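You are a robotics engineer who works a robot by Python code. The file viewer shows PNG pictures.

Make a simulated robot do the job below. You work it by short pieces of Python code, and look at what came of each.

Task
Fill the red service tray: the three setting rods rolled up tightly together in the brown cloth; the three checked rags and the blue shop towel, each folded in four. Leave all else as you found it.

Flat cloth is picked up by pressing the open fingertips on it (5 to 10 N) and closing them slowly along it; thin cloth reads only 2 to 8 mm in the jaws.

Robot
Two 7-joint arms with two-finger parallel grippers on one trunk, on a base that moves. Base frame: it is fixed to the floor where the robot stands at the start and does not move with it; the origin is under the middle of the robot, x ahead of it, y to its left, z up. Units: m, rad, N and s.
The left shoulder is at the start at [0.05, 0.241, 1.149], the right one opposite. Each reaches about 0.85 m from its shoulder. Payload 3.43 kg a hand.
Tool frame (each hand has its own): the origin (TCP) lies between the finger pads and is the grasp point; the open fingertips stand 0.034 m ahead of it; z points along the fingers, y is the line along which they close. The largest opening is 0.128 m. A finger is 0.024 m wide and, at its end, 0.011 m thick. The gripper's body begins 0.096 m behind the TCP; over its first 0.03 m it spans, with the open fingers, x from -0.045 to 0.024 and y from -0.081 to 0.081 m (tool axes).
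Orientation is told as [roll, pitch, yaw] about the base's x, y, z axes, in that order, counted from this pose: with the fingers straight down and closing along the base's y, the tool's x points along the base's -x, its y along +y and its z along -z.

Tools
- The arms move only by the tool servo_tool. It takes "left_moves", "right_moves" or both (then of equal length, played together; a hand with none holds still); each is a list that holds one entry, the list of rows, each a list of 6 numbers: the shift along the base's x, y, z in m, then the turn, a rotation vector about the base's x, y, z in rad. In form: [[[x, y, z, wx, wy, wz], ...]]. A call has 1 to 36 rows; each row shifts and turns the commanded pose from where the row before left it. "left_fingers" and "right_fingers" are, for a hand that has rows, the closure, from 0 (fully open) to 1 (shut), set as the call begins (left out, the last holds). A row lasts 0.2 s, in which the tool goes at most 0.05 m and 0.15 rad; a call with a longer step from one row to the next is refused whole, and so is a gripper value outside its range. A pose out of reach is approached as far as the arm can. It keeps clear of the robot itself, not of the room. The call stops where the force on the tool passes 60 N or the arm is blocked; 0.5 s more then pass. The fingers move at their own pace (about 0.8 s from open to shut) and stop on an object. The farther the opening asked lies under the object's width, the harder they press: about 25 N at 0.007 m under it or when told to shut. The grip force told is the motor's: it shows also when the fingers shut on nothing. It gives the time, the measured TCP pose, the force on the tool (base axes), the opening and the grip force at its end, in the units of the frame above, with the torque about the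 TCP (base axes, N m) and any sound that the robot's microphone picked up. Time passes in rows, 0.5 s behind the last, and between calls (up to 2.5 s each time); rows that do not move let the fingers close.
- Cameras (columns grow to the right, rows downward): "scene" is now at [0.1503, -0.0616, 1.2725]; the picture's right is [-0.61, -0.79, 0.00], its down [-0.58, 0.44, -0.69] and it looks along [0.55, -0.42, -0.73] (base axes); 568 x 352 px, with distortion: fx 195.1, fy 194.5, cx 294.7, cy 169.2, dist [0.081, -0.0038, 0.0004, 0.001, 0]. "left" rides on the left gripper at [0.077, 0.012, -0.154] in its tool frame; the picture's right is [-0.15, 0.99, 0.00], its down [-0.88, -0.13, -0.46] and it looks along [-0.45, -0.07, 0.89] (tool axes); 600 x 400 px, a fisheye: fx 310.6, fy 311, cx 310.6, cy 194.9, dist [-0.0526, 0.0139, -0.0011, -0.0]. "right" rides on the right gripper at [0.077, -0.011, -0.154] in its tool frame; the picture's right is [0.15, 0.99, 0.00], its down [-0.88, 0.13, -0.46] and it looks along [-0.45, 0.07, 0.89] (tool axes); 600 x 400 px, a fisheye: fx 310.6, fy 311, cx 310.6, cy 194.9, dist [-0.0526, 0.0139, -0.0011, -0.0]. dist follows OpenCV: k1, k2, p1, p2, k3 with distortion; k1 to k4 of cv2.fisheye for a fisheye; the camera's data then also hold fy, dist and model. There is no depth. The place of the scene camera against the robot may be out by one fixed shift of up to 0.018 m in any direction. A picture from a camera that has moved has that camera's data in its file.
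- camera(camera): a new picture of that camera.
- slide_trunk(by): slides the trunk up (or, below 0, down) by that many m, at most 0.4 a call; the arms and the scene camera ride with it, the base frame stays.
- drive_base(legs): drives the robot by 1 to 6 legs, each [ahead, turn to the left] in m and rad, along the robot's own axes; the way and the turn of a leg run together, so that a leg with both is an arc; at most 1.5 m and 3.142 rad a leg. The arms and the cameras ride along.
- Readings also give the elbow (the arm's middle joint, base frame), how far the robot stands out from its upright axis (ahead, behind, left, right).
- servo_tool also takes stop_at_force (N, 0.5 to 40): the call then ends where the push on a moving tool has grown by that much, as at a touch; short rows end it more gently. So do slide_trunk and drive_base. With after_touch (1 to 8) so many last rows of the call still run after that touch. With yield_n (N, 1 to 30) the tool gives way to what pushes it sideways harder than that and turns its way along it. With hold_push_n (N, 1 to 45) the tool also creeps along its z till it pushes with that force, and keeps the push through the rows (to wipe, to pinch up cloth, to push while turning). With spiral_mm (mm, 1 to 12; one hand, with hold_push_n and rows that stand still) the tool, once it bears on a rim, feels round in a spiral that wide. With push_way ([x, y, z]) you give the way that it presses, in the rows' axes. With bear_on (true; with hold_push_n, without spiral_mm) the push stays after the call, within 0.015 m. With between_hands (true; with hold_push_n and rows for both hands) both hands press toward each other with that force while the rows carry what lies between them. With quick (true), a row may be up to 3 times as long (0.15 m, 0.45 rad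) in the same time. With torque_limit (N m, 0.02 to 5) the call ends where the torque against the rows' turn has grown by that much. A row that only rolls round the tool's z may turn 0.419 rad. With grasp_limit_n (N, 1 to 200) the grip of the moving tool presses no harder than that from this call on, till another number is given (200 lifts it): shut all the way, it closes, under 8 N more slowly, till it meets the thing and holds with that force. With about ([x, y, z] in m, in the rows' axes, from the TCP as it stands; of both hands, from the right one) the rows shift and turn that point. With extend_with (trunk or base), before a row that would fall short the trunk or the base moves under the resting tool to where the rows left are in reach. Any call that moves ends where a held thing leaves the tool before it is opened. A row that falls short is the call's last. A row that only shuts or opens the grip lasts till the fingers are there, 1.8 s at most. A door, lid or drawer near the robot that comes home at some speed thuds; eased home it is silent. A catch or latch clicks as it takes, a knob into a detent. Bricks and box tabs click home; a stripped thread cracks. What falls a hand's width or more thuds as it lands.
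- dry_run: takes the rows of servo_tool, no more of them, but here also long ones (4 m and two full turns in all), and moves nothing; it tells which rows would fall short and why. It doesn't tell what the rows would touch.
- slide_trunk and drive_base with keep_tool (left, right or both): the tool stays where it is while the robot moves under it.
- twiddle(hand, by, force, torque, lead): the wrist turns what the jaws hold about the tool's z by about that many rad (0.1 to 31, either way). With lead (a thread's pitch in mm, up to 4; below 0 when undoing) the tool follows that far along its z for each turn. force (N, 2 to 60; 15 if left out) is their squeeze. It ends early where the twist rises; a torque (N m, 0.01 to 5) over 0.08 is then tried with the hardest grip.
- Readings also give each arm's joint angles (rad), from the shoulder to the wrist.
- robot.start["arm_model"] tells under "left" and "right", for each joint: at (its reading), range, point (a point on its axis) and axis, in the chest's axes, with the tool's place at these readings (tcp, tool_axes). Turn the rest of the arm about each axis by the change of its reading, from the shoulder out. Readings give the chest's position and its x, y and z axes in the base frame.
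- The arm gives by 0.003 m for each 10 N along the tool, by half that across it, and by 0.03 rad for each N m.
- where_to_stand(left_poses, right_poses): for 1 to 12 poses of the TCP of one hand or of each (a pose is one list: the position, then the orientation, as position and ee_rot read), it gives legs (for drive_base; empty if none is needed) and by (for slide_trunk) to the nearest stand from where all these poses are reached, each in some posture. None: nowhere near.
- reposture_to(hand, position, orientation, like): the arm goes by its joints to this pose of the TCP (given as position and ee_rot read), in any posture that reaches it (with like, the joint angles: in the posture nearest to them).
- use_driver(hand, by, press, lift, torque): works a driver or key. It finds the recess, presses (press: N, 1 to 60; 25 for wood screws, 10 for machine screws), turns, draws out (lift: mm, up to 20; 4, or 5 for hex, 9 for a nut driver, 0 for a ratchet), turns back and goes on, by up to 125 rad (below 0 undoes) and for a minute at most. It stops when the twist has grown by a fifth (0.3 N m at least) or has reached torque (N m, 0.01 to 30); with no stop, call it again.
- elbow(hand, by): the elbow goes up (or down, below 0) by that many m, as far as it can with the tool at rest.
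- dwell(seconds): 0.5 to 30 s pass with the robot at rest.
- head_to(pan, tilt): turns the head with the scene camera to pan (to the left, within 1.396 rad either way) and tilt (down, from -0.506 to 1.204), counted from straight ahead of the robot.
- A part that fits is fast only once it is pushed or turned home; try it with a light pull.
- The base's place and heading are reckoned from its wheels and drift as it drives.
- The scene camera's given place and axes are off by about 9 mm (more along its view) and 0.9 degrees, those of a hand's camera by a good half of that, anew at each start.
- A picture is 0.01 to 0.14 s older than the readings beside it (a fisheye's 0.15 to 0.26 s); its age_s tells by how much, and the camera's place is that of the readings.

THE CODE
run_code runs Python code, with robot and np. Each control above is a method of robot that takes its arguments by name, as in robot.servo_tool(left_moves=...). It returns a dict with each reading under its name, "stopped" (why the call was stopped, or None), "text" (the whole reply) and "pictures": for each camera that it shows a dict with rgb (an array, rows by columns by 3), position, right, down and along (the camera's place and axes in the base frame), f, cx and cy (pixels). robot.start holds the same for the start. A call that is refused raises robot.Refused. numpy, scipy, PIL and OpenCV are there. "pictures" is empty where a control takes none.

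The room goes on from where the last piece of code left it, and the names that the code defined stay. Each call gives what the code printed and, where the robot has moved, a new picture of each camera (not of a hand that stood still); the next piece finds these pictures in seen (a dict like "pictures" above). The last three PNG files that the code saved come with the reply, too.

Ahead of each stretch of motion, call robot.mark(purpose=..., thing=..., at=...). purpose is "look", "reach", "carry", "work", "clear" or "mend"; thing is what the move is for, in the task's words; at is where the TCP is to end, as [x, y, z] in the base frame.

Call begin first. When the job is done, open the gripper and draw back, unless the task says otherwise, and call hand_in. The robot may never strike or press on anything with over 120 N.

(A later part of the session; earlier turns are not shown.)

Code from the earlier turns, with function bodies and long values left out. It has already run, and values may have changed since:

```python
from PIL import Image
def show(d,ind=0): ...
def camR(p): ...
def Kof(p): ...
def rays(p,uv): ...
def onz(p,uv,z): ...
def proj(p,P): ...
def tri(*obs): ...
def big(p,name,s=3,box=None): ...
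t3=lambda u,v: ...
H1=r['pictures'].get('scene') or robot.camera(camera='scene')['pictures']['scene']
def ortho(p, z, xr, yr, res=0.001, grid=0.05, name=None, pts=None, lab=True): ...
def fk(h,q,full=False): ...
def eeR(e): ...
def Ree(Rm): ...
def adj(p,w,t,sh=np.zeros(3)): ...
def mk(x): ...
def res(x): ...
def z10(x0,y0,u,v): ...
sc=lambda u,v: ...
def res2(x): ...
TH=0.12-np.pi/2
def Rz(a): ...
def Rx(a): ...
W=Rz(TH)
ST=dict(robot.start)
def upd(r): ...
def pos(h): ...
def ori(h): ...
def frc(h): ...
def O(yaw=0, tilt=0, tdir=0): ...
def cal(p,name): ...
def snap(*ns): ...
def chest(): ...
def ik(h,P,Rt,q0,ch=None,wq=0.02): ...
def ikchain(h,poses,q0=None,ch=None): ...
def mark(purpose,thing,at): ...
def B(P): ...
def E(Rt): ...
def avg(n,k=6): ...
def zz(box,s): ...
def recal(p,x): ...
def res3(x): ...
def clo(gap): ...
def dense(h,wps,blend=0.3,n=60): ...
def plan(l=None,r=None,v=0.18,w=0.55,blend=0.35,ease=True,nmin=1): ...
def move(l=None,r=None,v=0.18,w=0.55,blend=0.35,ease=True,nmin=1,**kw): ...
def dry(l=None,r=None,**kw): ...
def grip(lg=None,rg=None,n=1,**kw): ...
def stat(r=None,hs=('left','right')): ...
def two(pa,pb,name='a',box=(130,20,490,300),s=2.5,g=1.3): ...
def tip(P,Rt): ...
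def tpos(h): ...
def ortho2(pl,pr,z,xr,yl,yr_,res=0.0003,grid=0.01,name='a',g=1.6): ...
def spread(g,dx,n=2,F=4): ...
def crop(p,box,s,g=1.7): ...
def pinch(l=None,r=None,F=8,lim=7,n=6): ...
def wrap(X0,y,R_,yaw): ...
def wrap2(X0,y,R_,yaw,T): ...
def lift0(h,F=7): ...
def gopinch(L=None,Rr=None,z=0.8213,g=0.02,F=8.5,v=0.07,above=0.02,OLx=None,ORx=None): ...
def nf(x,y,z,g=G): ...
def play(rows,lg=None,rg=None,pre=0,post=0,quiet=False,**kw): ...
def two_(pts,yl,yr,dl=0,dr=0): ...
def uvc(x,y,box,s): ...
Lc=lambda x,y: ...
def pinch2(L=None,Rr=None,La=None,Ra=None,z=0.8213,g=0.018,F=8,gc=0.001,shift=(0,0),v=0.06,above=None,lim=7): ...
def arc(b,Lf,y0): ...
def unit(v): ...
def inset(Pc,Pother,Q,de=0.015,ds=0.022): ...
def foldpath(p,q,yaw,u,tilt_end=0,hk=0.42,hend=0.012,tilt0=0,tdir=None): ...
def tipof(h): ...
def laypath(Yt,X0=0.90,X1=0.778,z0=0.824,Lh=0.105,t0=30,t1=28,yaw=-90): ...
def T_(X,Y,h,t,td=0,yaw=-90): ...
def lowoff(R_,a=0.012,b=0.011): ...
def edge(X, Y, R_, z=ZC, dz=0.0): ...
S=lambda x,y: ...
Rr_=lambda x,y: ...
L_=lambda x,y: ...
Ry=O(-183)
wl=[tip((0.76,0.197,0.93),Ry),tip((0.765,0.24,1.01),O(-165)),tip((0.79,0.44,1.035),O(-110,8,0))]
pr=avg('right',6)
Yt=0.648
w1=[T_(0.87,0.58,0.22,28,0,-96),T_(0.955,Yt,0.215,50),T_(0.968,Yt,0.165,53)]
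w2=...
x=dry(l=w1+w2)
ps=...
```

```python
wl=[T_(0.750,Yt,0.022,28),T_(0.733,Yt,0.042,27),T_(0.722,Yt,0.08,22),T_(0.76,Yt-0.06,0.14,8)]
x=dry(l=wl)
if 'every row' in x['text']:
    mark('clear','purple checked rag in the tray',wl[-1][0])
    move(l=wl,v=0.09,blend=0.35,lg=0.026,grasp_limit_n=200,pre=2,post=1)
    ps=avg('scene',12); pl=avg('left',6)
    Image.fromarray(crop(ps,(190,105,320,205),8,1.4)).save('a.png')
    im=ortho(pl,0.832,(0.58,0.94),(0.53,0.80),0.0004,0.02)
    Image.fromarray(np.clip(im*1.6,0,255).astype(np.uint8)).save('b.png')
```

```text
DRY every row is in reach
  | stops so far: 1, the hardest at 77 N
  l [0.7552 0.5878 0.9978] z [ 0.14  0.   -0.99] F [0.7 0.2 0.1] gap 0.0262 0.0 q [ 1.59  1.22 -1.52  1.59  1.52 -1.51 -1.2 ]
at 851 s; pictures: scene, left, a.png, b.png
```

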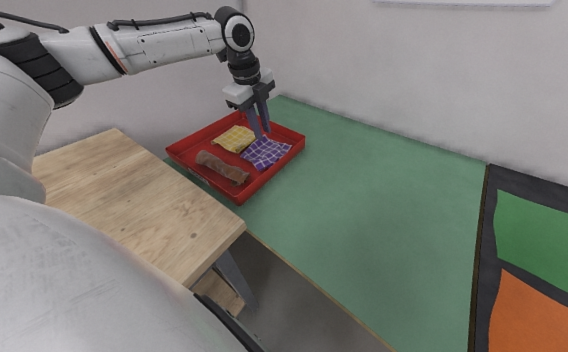

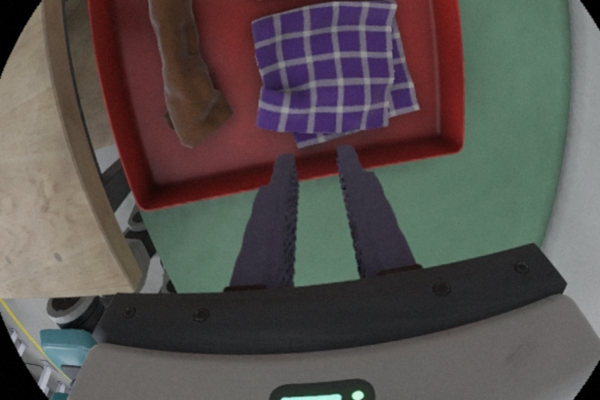

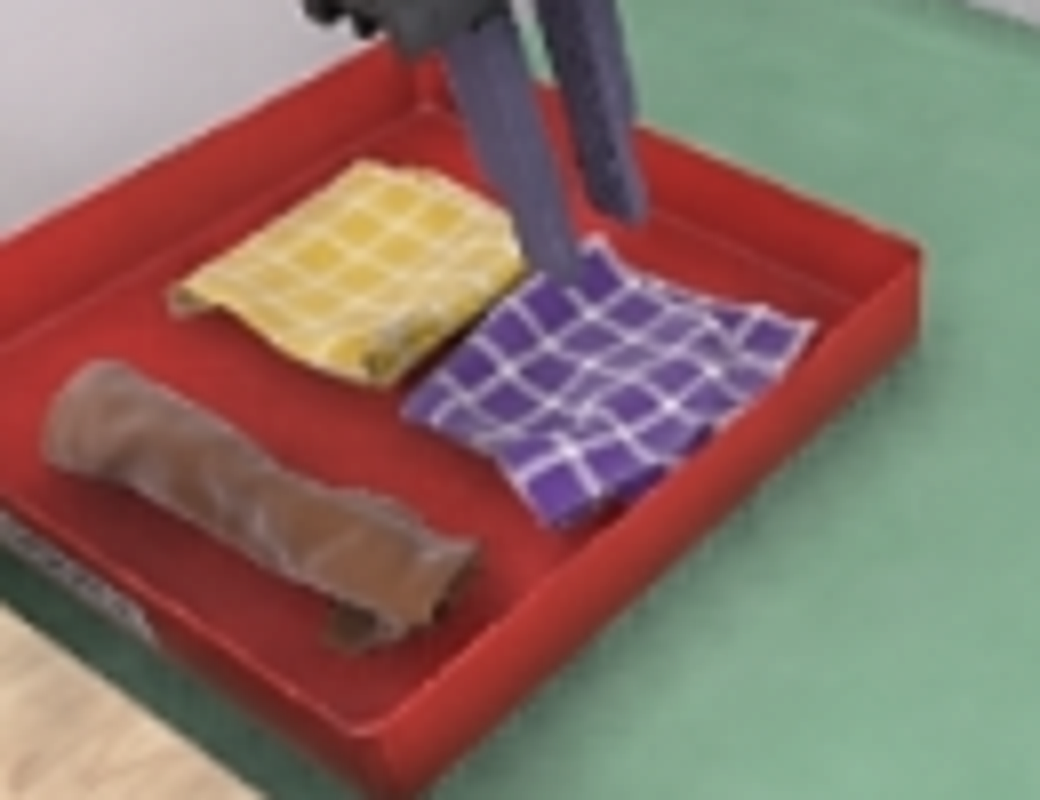

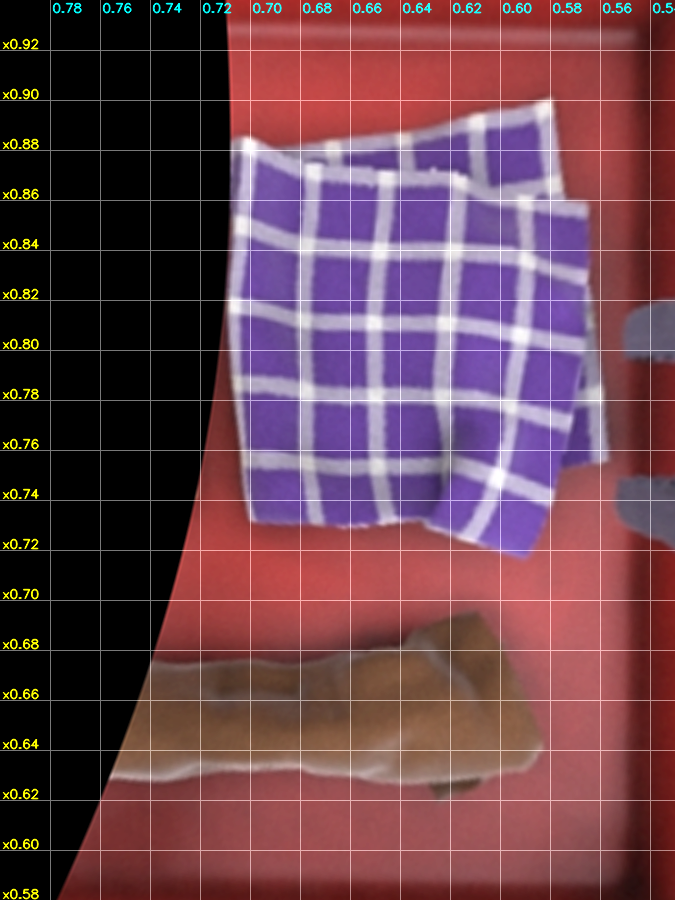

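```python
pics={}
for k,v in list(globals().items()):
    if isinstance(v,dict) and 'rgb' in v and 'along' in v: pics[k]=v
    elif isinstance(v,(list,tuple)) and len(v) and isinstance(v[0],dict) and 'rgb' in v[0]:
        for i,q in enumerate(v): pics[f'{k}[{i}]']=q
for k,v in pics.items(): print(k,v['rgb'].shape[:2],np.round(v['position'],2),np.round(v['along'],2))
print({k:v for k,v in ST.items() if k not in('pictures','text','arm_model')})
```

```text
p (400, 600) [0.68 0.23 1.01] [-0.08 -0.46 -0.89]
H1 (352, 568) [0.16 0.06 1.29] [ 0.68  0.42 -0.6 ]
H2 (352, 568) [ 0.09 -0.11  1.28] [ 0.14 -0.75 -0.64]
cam (400, 600) [ 0.23 -0.44  1.17] [ 0.45  0.07 -0.89]
A1 (352, 568) [0.35 0.18 1.33] [ 0.66  0.15 -0.73]
A1l (400, 600) [0.47 0.09 1.29] [ 0.46 -0.08 -0.89]
A1r (400, 600) [ 0.4  -0.29  1.23] [ 0.46  0.06 -0.89]
A2 (352, 568) [0.35 0.18 1.33] [ 0.66  0.15 -0.73]
A2l (400, 600) [0.72 0.46 1.15] [-0.12 -0.45 -0.88]
A3l (400, 600) [0.71 0.46 1.15] [-0.12 -0.45 -0.89]
A3 (352, 568) [0.42 0.18 1.33] [ 0.66  0.17 -0.73]
pr (400, 600) [ 0.65 -0.13  1.18] [-0.07  0.45 -0.89]
pl (400, 600) [0.74 0.66 1.15] [ 0.06 -0.46 -0.89]
PLa (400, 600) [0.74 0.29 1.01] [-0.08 -0.46 -0.89]
PRa (400, 600) [0.74 0.03 1.01] [-0.05  0.45 -0.89]
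Sa (352, 568) [0.42 0.18 1.33] [ 0.66  0.17 -0.73]
Sroll (352, 568) [0.4  0.23 1.33] [ 0.55  0.46 -0.7 ]
PLroll (400, 600) [0.74 0.79 1.14] [-0.03 -0.46 -0.89]
p2 (400, 600) [0.74 0.79 1.01] [ 0.01 -0.46 -0.89]
ps (352, 568) [0.41 0.22 1.33] [ 0.57  0.4  -0.72]
pl0 (400, 600) [0.82 0.38 1.01] [-0.11 -0.45 -0.89]
ps0 (352, 568) [0.43 0.17 1.33] [ 0.74  0.03 -0.68]
ps1 (352, 568) [0.4  0.22 1.33] [ 0.54  0.41 -0.73]
pl1 (400, 600) [0.83 0.45 1.01] [-0.12 -0.45 -0.88]
pr1 (400, 600) [0.6  0.13 0.98] [ 0.01  0.73 -0.68]
p1 (352, 568) [0.41 0.22 1.33] [ 0.57  0.4  -0.72]
{'stopped': None, 't': 851.2, 'left_position': [0.674, -0.6794, 0.9978], 'left_ee_rot': [0.136, 0.002, -3.023], 'left_force': [0.3, -0.7, 0.1], 'left_torque': [0.13, 0.08, -0.25], 'left_finger_gap': 0.0262, 'left_gripper_force': 0.0, 'left_joint angles': [1.588, 1.216, -1.522, 1.587, 1.525, -1.51, -1.196], 'left_elbow': [0.727, -0.3531, 1.212], 'right_position': [0.0222, -0.6471, 1.019], 'right_ee_rot': [0.0, 0.002, 0.12], 'right_force': [1.0, 0.5, -1.0], 'right_torque': [0.05, 0.33, 0.02], 'right_finger_gap': 0.0283, 'right_gripper_force': 0.1, 'right_joint angles': [1.728, 0.918, -1.597, 2.079, 1.702, -1.611, -0.415], 'right_elbow': [-0.259, -0.541, 1.241], 'trunk travel left (down, up)': [-0.38, 0.021], 'robot x, y, heading': [0.1849, -0.2369, -1.46], 'stands out': [0.55, 0.28, 0.58, 0.53], 'chest position': [0.185, -0.2373, 1.2091], 'chest axes': [[0.1135, -0.9935, -0.0001], [0.9935, 0.1135, 0.0001], [-0.0001, -0.0001, 1.0]], 'head pan, tilt': [0.618, 0.782], 'cut short': 'leg 1', 'taken': '', "left joints allow a turn about the tool's z of": [1.745, -4.189], 'left_mean force': [-1.68, -1.55, -1.28], 'right_mean force': [-0.08, 0.09, -0.07], "right joints allow a turn about the tool's z of": [3.491, -2.618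], 'stopped in row 7 (left hand)': 'the held thing left the tool; the commanded pose is now the measured one', 'stopped in row 6 (left hand)': 'the force on the tool passed its limit at 77 N (the readings are from after the stop); the commanded pose is now the measured one', 'stopped in row 5 (left hand)': 'the held thing left the tool; the commanded pose is now the measured one', 'right hand out of reach, approached as far as the arm can': 'row 14 (row 14: the arm is stretched; short by 0.009 m and 0.035 rad)', 'stops so far': '1, the hardest at 77 N', 'stopped in row 3 (left hand)': 'the held thing left the tool; the commanded pose is now the measured one'}
at 851 s; pictures: none, as the robot has not moved
```

```python
big(H1,'a',2.4)
H1w=dict(H1)
for k in('position','right','down','along'): H1w[k]=W.T@np.array(H1[k])
ortho(H1w,0.902,(-0.95,0.35),(0.35,1.25),0.0012,0.1,'b')
s0=robot.start['pictures']
Image.fromarray(np.hstack([s0['left']['rgb'],s0['right']['rgb']])).save('c.png')
print(s0['left']['position'],s0['left']['along'])
```

```text
[ 0.2894 -0.0494  1.2314] [ 0.4508 -0.0662 -0.8902]
at 851 s; pictures: a.png, b.png, c.png
```

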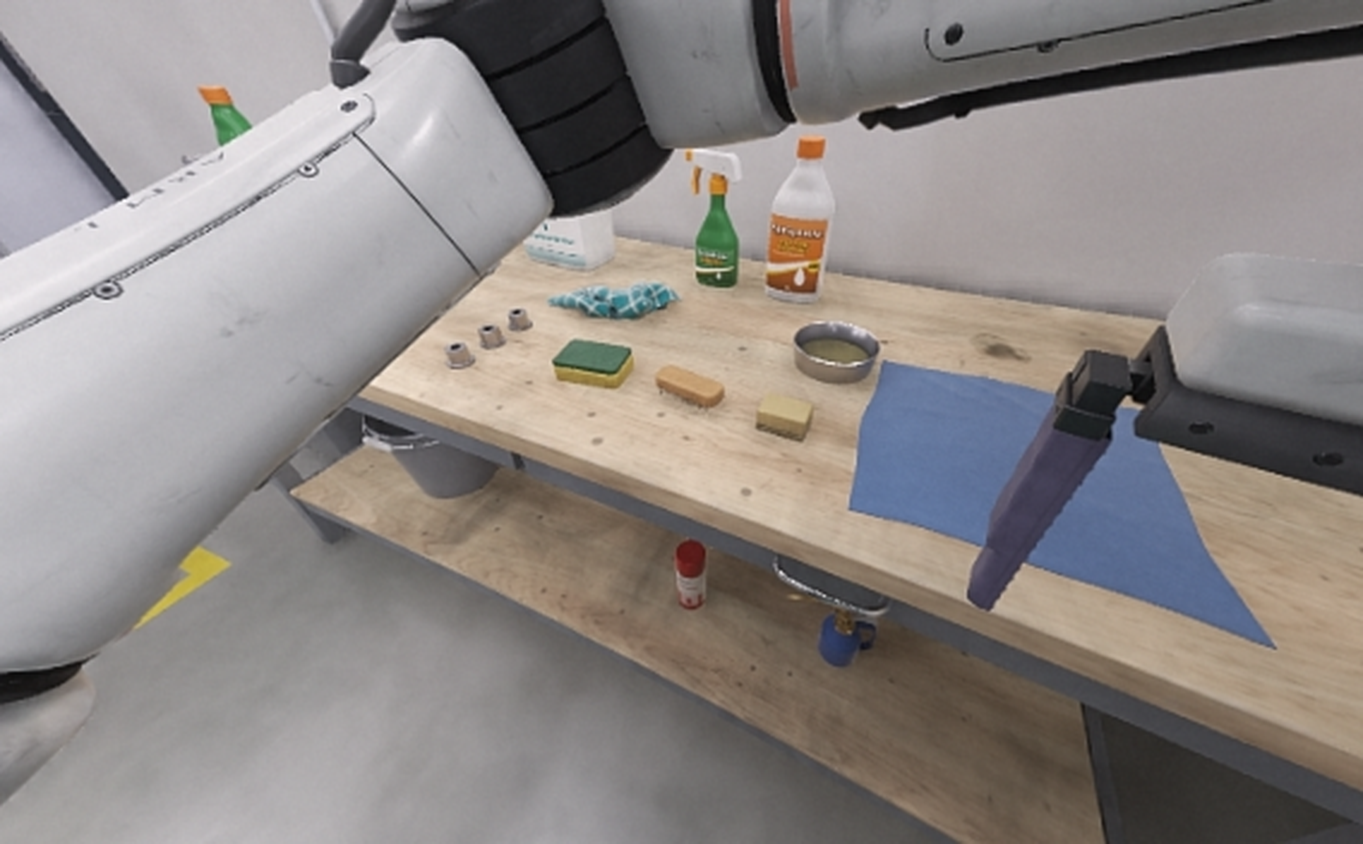

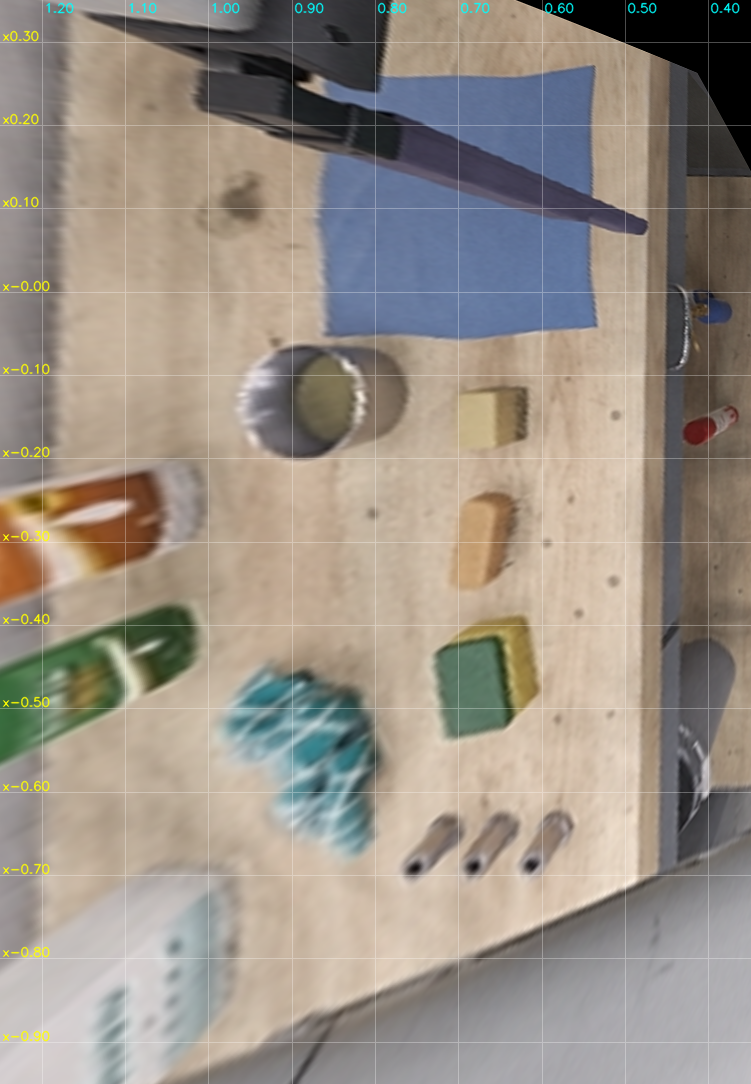

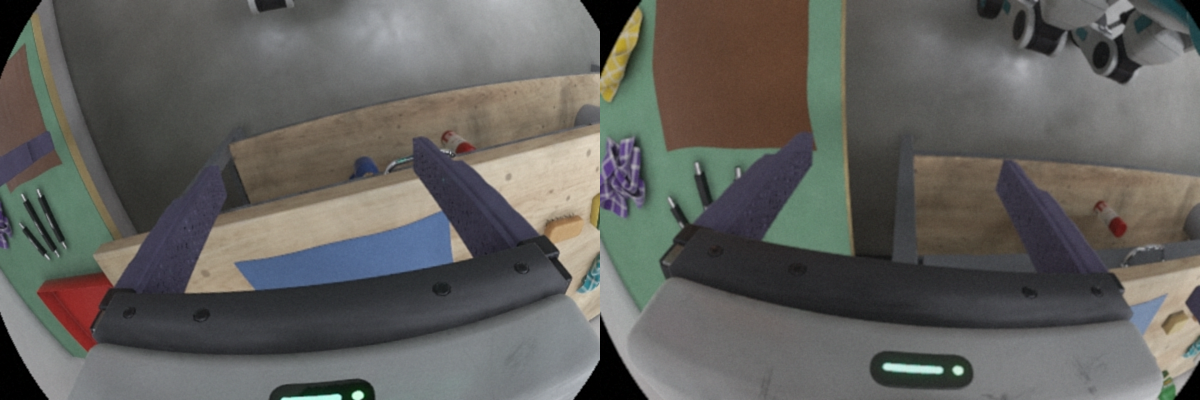

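```python
ims=[]
for k in ('PLa','pl0','A2l','p'):
    ims.append(np.clip(ortho(pics[k],0.0,(-2.4,0.4),(-0.8,0.8),0.005,0.2)*1.3,0,255).astype(np.uint8))
Image.fromarray(np.hstack(ims)).save('a.png')
for dx in (0.0,0.08,0.16,0.25):
  for yw in (0,):
    wl=[tip((0.62,0.62,1.06),O(-50)),tip((0.308+dx,0.396+0.50,1.02),O(yw)),tip((0.308+dx,0.396+0.50,0.90),O(yw))]
    print(dx,yw,end=' '); dry(l=wl)
```

```text
0.0 0 DRY every row is in reach
0.08 0 DRY every row is in reach
0.16 0 DRY every row is in reach
0.25 0 DRY every row is in reach
at 851 s; pictures: scene, a.png
```

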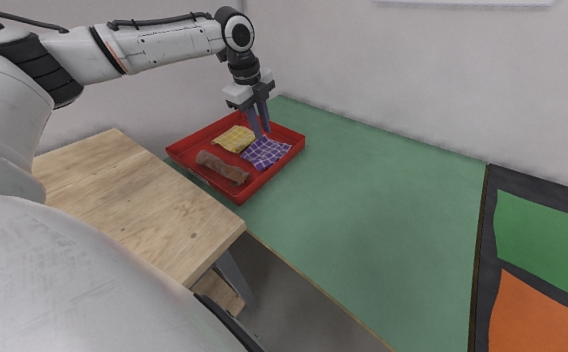

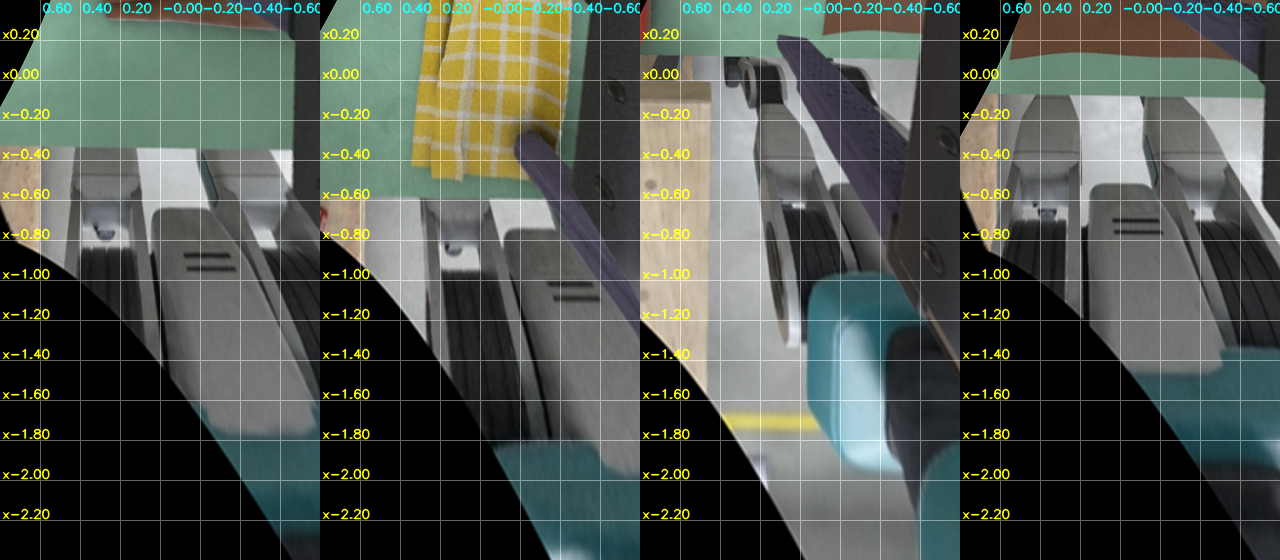

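```python
def rob():
    x,y,h=ST['robot x, y, heading']; p=W.T@np.array([x,y,0]); return np.round([p[0],p[1],h-TH],4)
print(rob())
wl=[tip((0.68,0.72,1.05),O(-30)),tip((0.54,0.84,1.07),O(30)),tip((0.42,0.885,1.07),O(75))]
x=dry(l=wl)
if 'every row' in x['text']:
    mark('reach','teal checked rag',(-0.57,0.86,1.10))
    move(l=wl,v=0.2,w=0.7,lg=0.038)
    r=upd(robot.drive_base(legs=[[-0.95,0.06]])); stat(r); print(rob())
    r=upd(robot.head_to(pan=1.35,tilt=0.55))
    ps=avg('scene',8); pl=avg('left',6)
    big(ps,'a',2.2); big(pl,'b',2)
```

```text
[ 0.2573  0.1552 -0.0092]
DRY every row is in reach
  | stops so far: 1, the hardest at 77 N
  l [0.42   0.8845 1.104 ] z [ 0.  0. -1.] F [ 2.6 -0.2  2. ] gap 0.0384 0.0 q [ 1.35  1.96 -1.03  1.25  1.55 -1.91  0.62]
  | stops so far: 1, the hardest at 77 N
  l [-0.5698  0.8687  1.1035] z [ 0.  0. -1.] F [ 0.4 -0.5  1.1] gap 0.0384 0.1 q [ 1.35  1.96 -1.03  1.25  1.55 -1.91  0.62]
  r [-0.2858 -0.0551  1.0188] z [ 0. -0. -1.] F [-0.7 -0.  -0.2] gap 0.0283 0.1 q [ 1.74  0.92 -1.61  2.08  1.71 -1.61 -0.42]
[-0.6864  0.1329  0.0608]
at 863 s; pictures: scene, right, left, a.png, b.png
```

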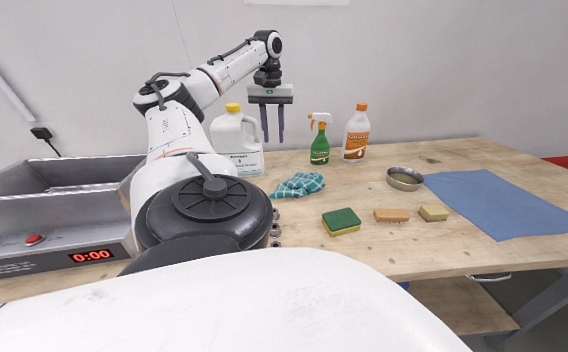

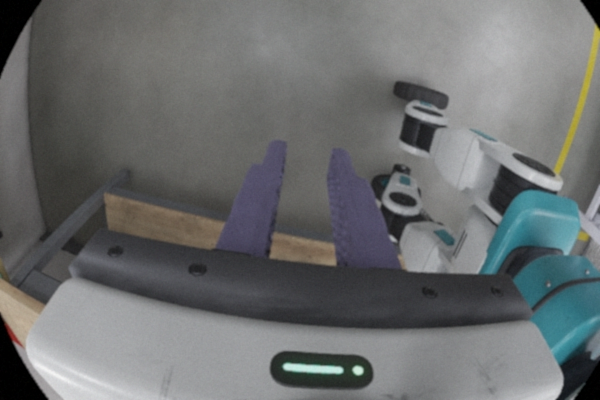

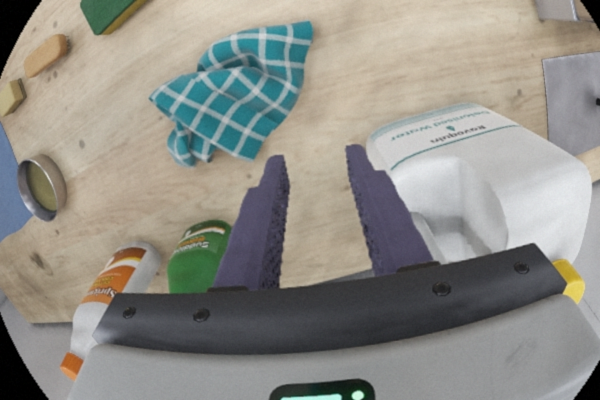

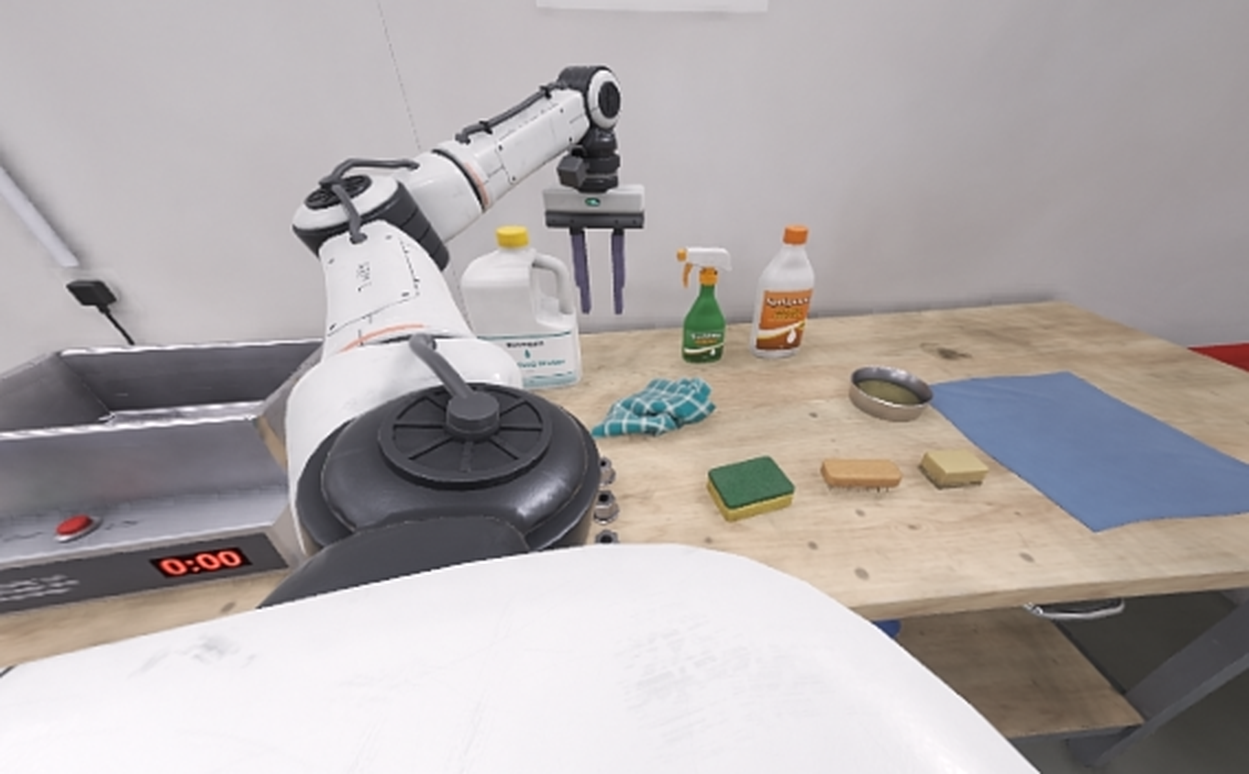

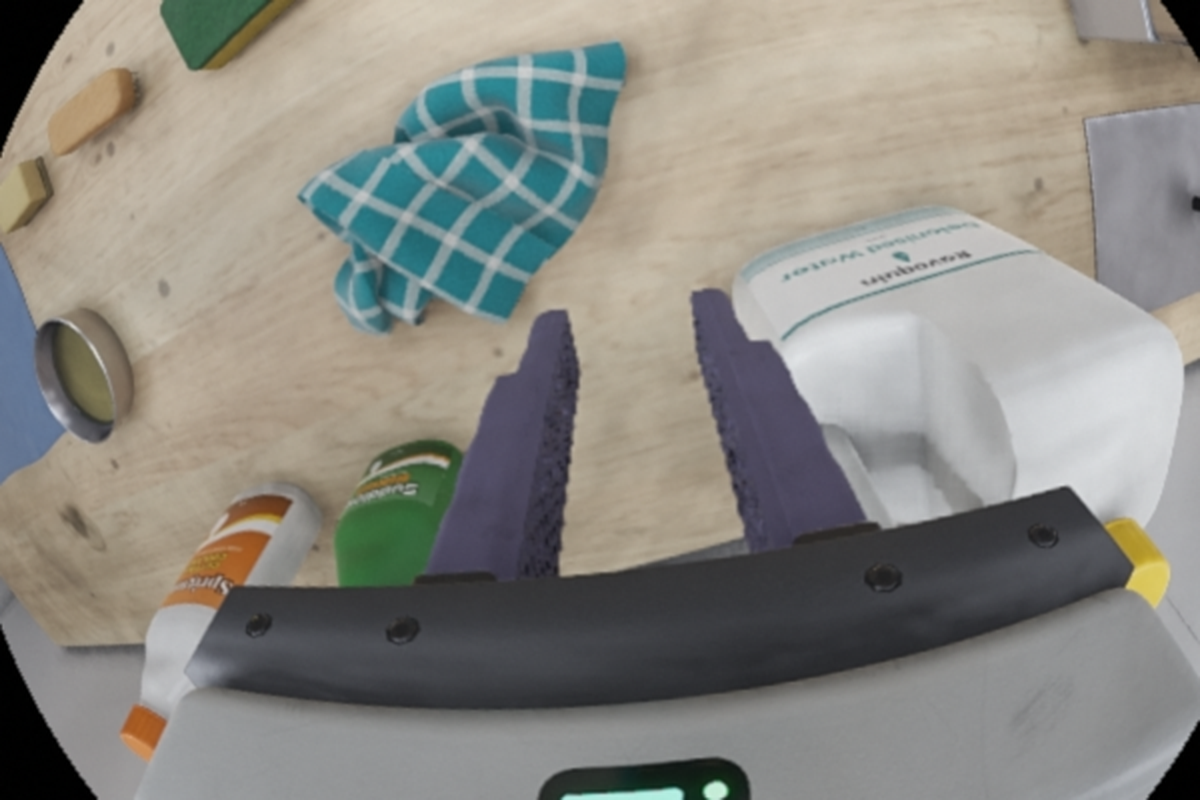

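```python
print('elbow',W.T@np.array(ST['left_elbow']))
print(tri((pl,[(310.7,21)]),(ps,[(592/2.2-0.27,434/2.2-0.27)])))
a=ortho(pl,0.902,(-0.78,-0.38),(0.66,1.06),0.0006,0.02); b=ortho(ps,0.902,(-0.78,-0.38),(0.66,1.06),0.0006,0.02)
Image.fromarray(np.hstack([a,b])).save('a.png')
Image.fromarray(crop(pl,(130,5,330,180),5.5,1.2)).save('b.png')
```

```text
elbow [-0.7643  0.6613  1.241 ]
(array([-0.6058,  0.767 ,  0.9058]), [0.0018, 0.0018])
at 863 s; pictures: a.png, b.png
```

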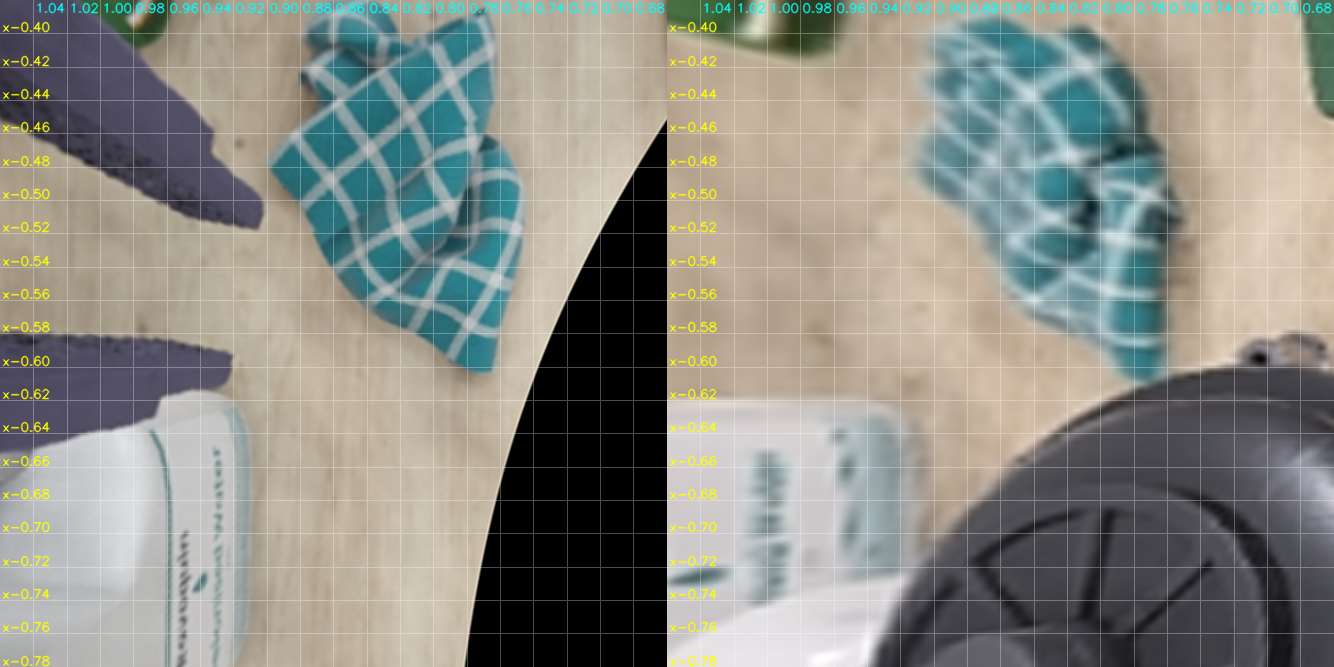

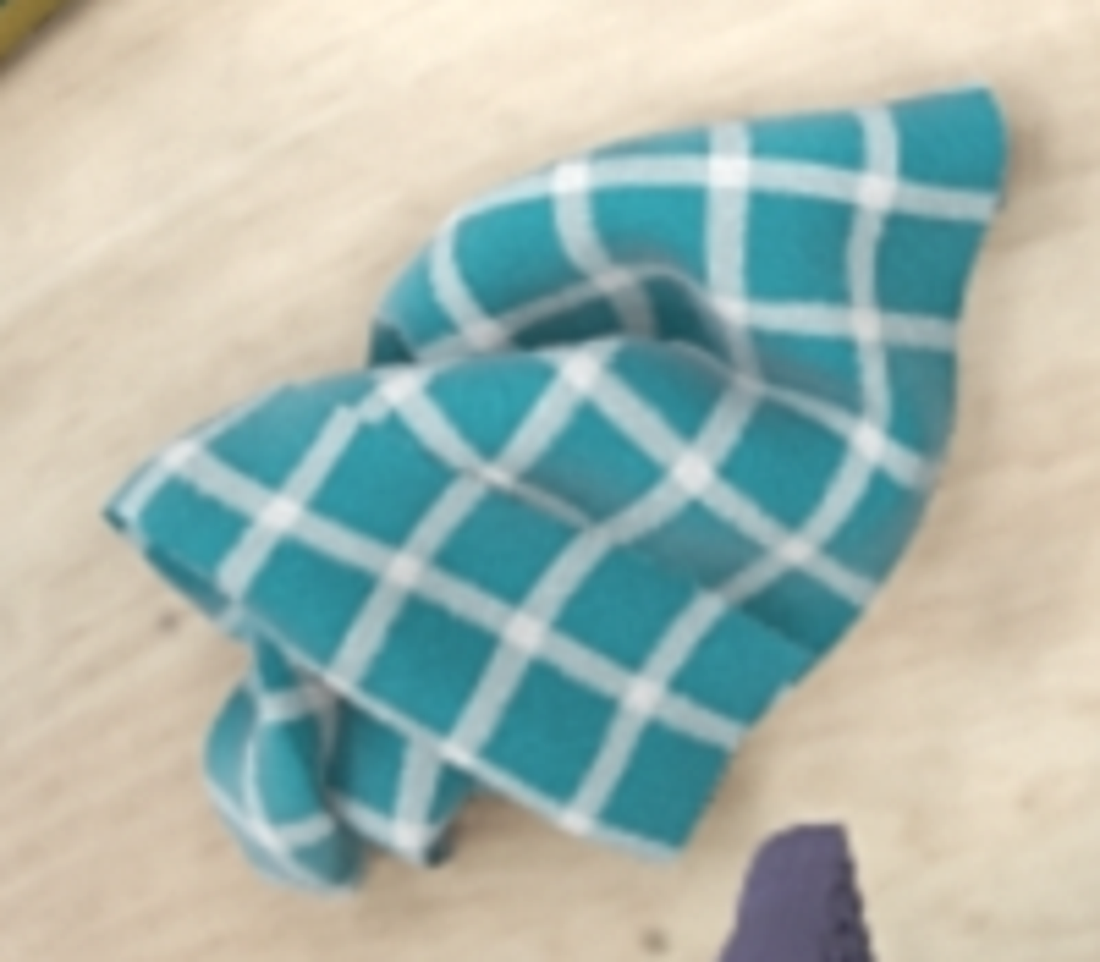

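```python
ortho(ps,0.902,(-0.8,0.45),(0.3,1.15),0.0012,0.1,'a')
Rt_=O(118); Pt=np.array([-0.571,0.782])
wl=[tip((-0.57,0.80,0.99),O(105)),tip((Pt[0],Pt[1],0.945),Rt_),tip((Pt[0],Pt[1],0.916),Rt_)]
x=dry(l=wl)
if 'every row' in x['text']:
    mark('reach','teal checked rag (corner)',(Pt[0],Pt[1],0.936))
    move(l=wl,v=0.11,blend=0.3,grasp_limit_n=14,quiet=True)
    pl=avg('left',4); big(pl,'b',2)
    print('elbow',W.T@np.array(ST['left_elbow'])); stat(hs=['left'])
    ortho(pl,0.902,(-0.66,-0.48),(0.70,0.88),0.0003,0.01,'c')
```

```text
DRY every row is in reach
elbow [-0.8225  0.63    1.249 ]
  l [-0.5712  0.7817  0.9501] z [-0. -0. -1.] F [ 0.6 -2.3  3.6] gap 0.0384 0.0 q [ 1.32  2.18 -1.56  1.77  1.67 -1.36  1.58]
at 865 s; pictures: scene, left, a.png, b.png, c.png
```

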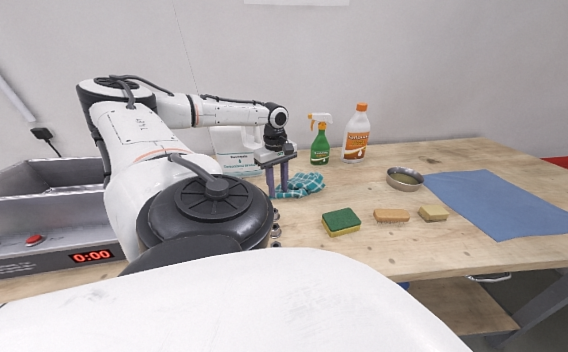

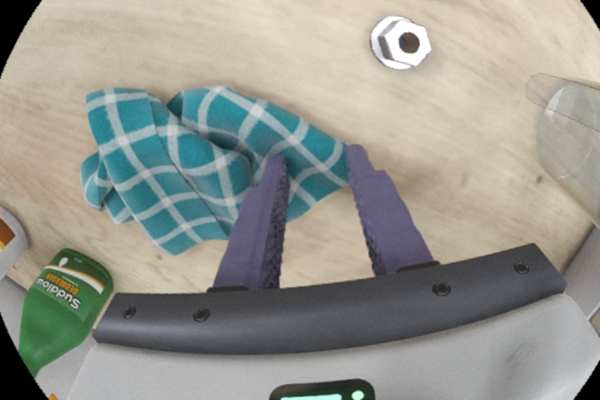

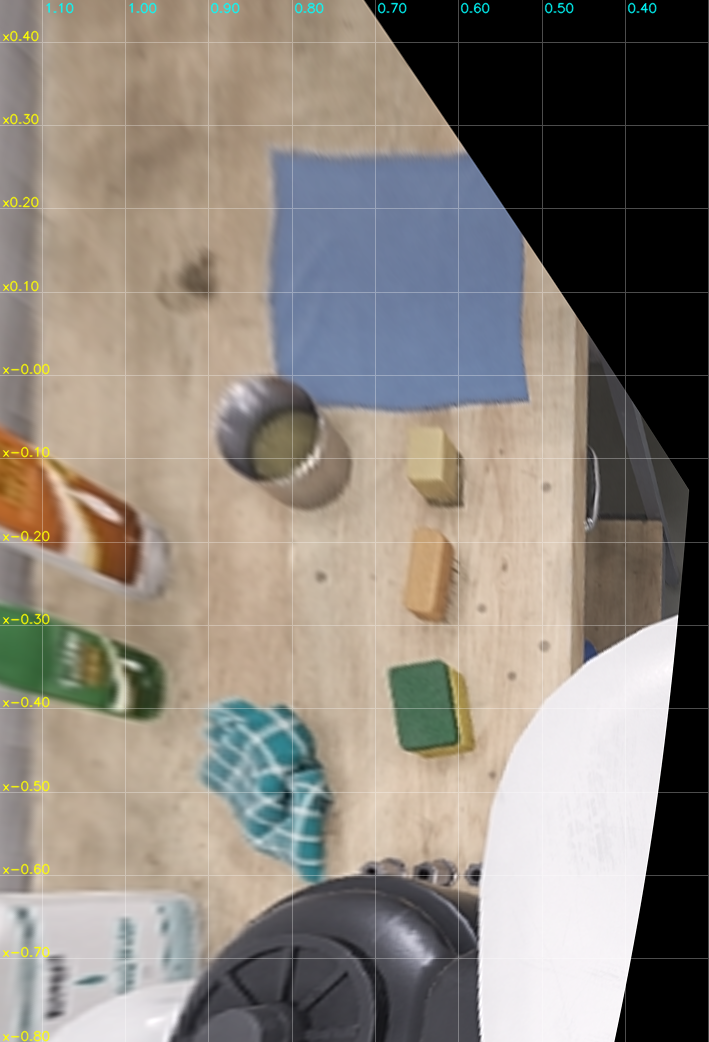

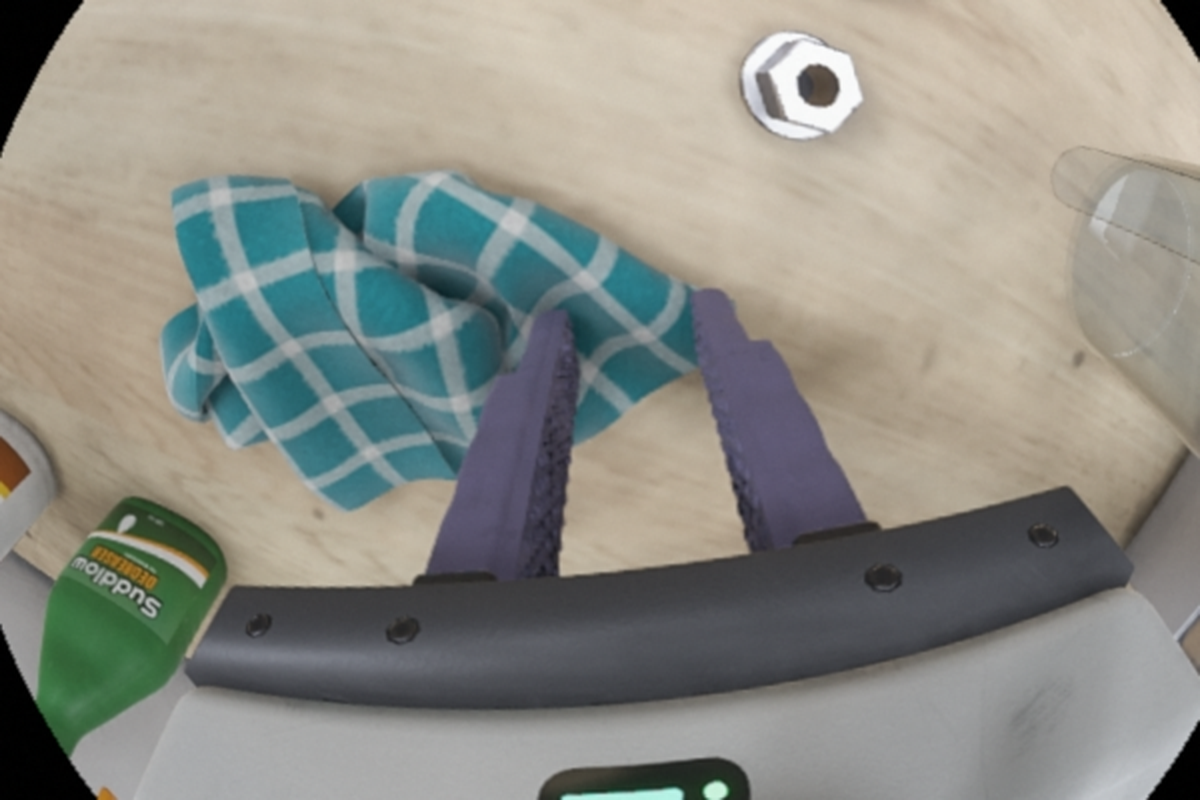

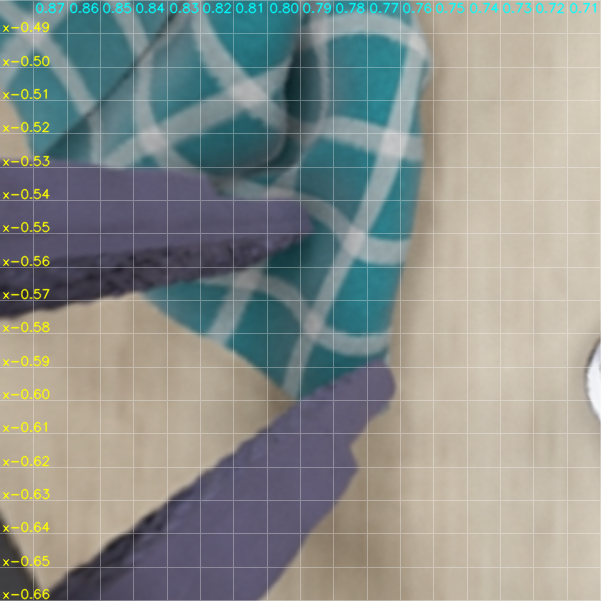

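```python
print(onz(pl,[(565,125)],0.902))
r=move(l=[tip((Pt[0],Pt[1],0.893),Rt_)],v=0.02,ease=False,stop_at_force=5)
zb=tipof('left')[2]; print('tip z',zb)
if r.get('stopped'):
    play({'left':np.zeros((3,6))},hold_push_n=9)
    print('tip z',tipof('left')[2])
    play({'left':np.zeros((7,6))},lg=0.001,grasp_limit_n=7,hold_push_n=9)
    pl=avg('left',4); big(pl,'a',2)
```

```text
[[-0.7688  0.6682  0.902 ]]
STOPPED stopped in row 6 (left hand): the force on the tool changed by as much as was asked; the commanded pose now lies on the row's line, as far along as the tool got
  | stops so far: 1, the hardest at 77 N / stopped in row 6 (left hand): the force on the tool changed by as much as was asked; the commanded pose now lies on the row's line, as far along as the tool got
  l [-0.5712  0.7826  0.9372] z [ 0.01  0.01 -1.  ] F [ 0.5 -2.5  3.4] gap 0.0384 0.1 q [ 1.32  2.18 -1.6   1.77  1.66 -1.31  1.58]
tip z 0.90320090099491
  | stops so far: 1, the hardest at 77 N
  l [-0.5709  0.7825  0.9368] z [ 0.01  0.01 -1.  ] F [-0.3 -2.   7.7] gap 0.0384 0.1 q [ 1.32  2.18 -1.6   1.77  1.66 -1.3   1.58]
tip z 0.9028014449879286
  | stops so far: 1, the hardest at 77 N
  l [-0.5711  0.7821  0.9367] z [ 0.01  0.01 -1.  ] F [1.3 0.2 8.8] gap 0.0028 7.8 q [ 1.32  2.18 -1.6   1.77  1.66 -1.3   1.59]
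at 872 s; pictures: scene, left, a.png
```

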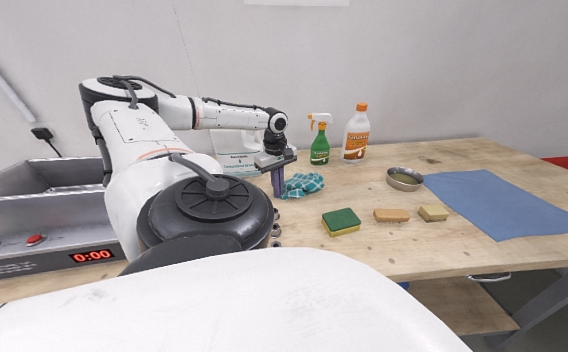

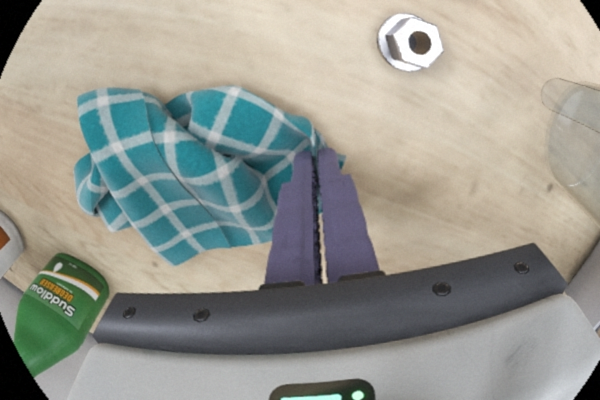

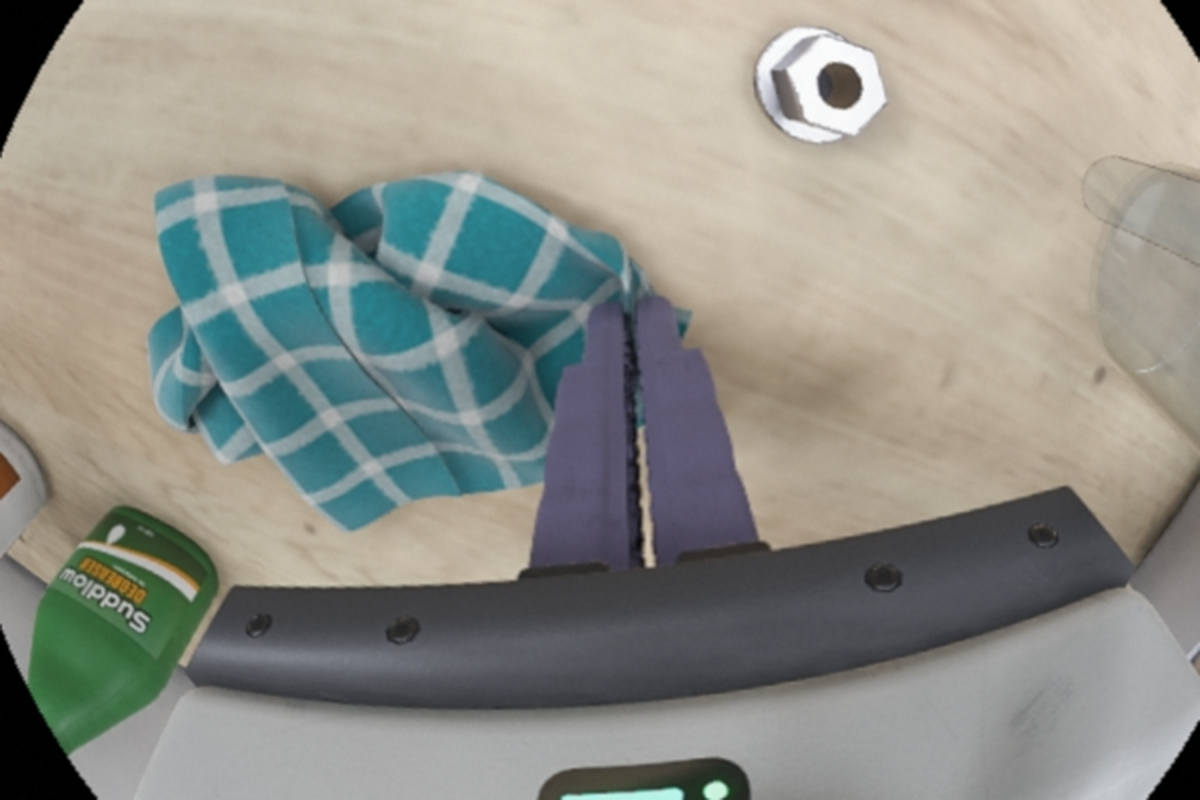

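```python
w1=[tip((-0.555,0.785,1.0),O(116,3,70)),tip((-0.515,0.79,1.15),O(105,20,70)),tip((-0.49,0.775,1.345),O(95,46,70))]
w2=[tip((-0.34,0.58,1.36),O(80,45,35)),tip((-0.19,0.32,1.32),O(62,45,-10)),tip((-0.14,0.13,1.27),O(48,48,-32))]
x=dry(l=w1+w2)
if 'every row' in x['text']:
    mark('carry','teal checked rag to the green mat',w2[-1][0])
    move(l=w1,v=0.17,lg=0.0,grasp_limit_n=11,post=1)
    ps=avg('scene',2); big(ps,'a',2.2)
```

```text
DRY left hand would fall short: row 23, 24 (row 23: joint 2 at its end (1 is at the shoulder); short by 0.018 m and 0.035 rad; another posture of the arm reaches the last pose; with extend_with the robot looks for a place from which the rows are in reach)
at 872 s; pictures: scene
```

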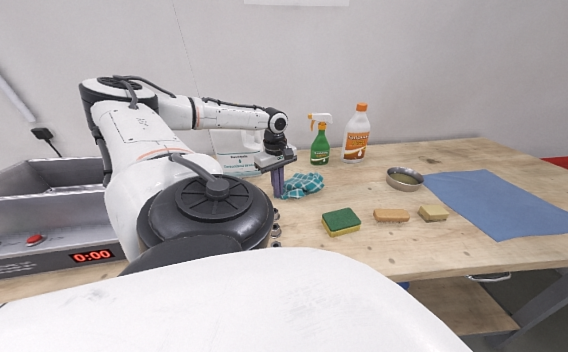

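```python
w2=[tip((-0.34,0.58,1.36),O(80,45,35)),tip((-0.21,0.40,1.33),O(62,45,0)),tip((-0.15,0.25,1.28),O(48,46,-25))]
x=dry(l=w1+w2)
if 'every row' in x['text']:
    mark('carry','teal checked rag to the green mat',w2[-1][0])
    move(l=w1,v=0.17,lg=0.0,grasp_limit_n=11,post=1)
    ps=avg('scene',2); big(ps,'a',2.2)
```

```text
DRY every row is in reach
  | stops so far: 1, the hardest at 77 N
  l [-0.4979  0.752   1.3678] z [ 0.24  0.68 -0.69] F [ 0.4 -1.5 -2.1] gap 0.0025 9.9 q [ 0.83  2.33 -0.15  1.84  1.61 -1.75  1.43]
at 876 s; pictures: scene, left, a.png
```

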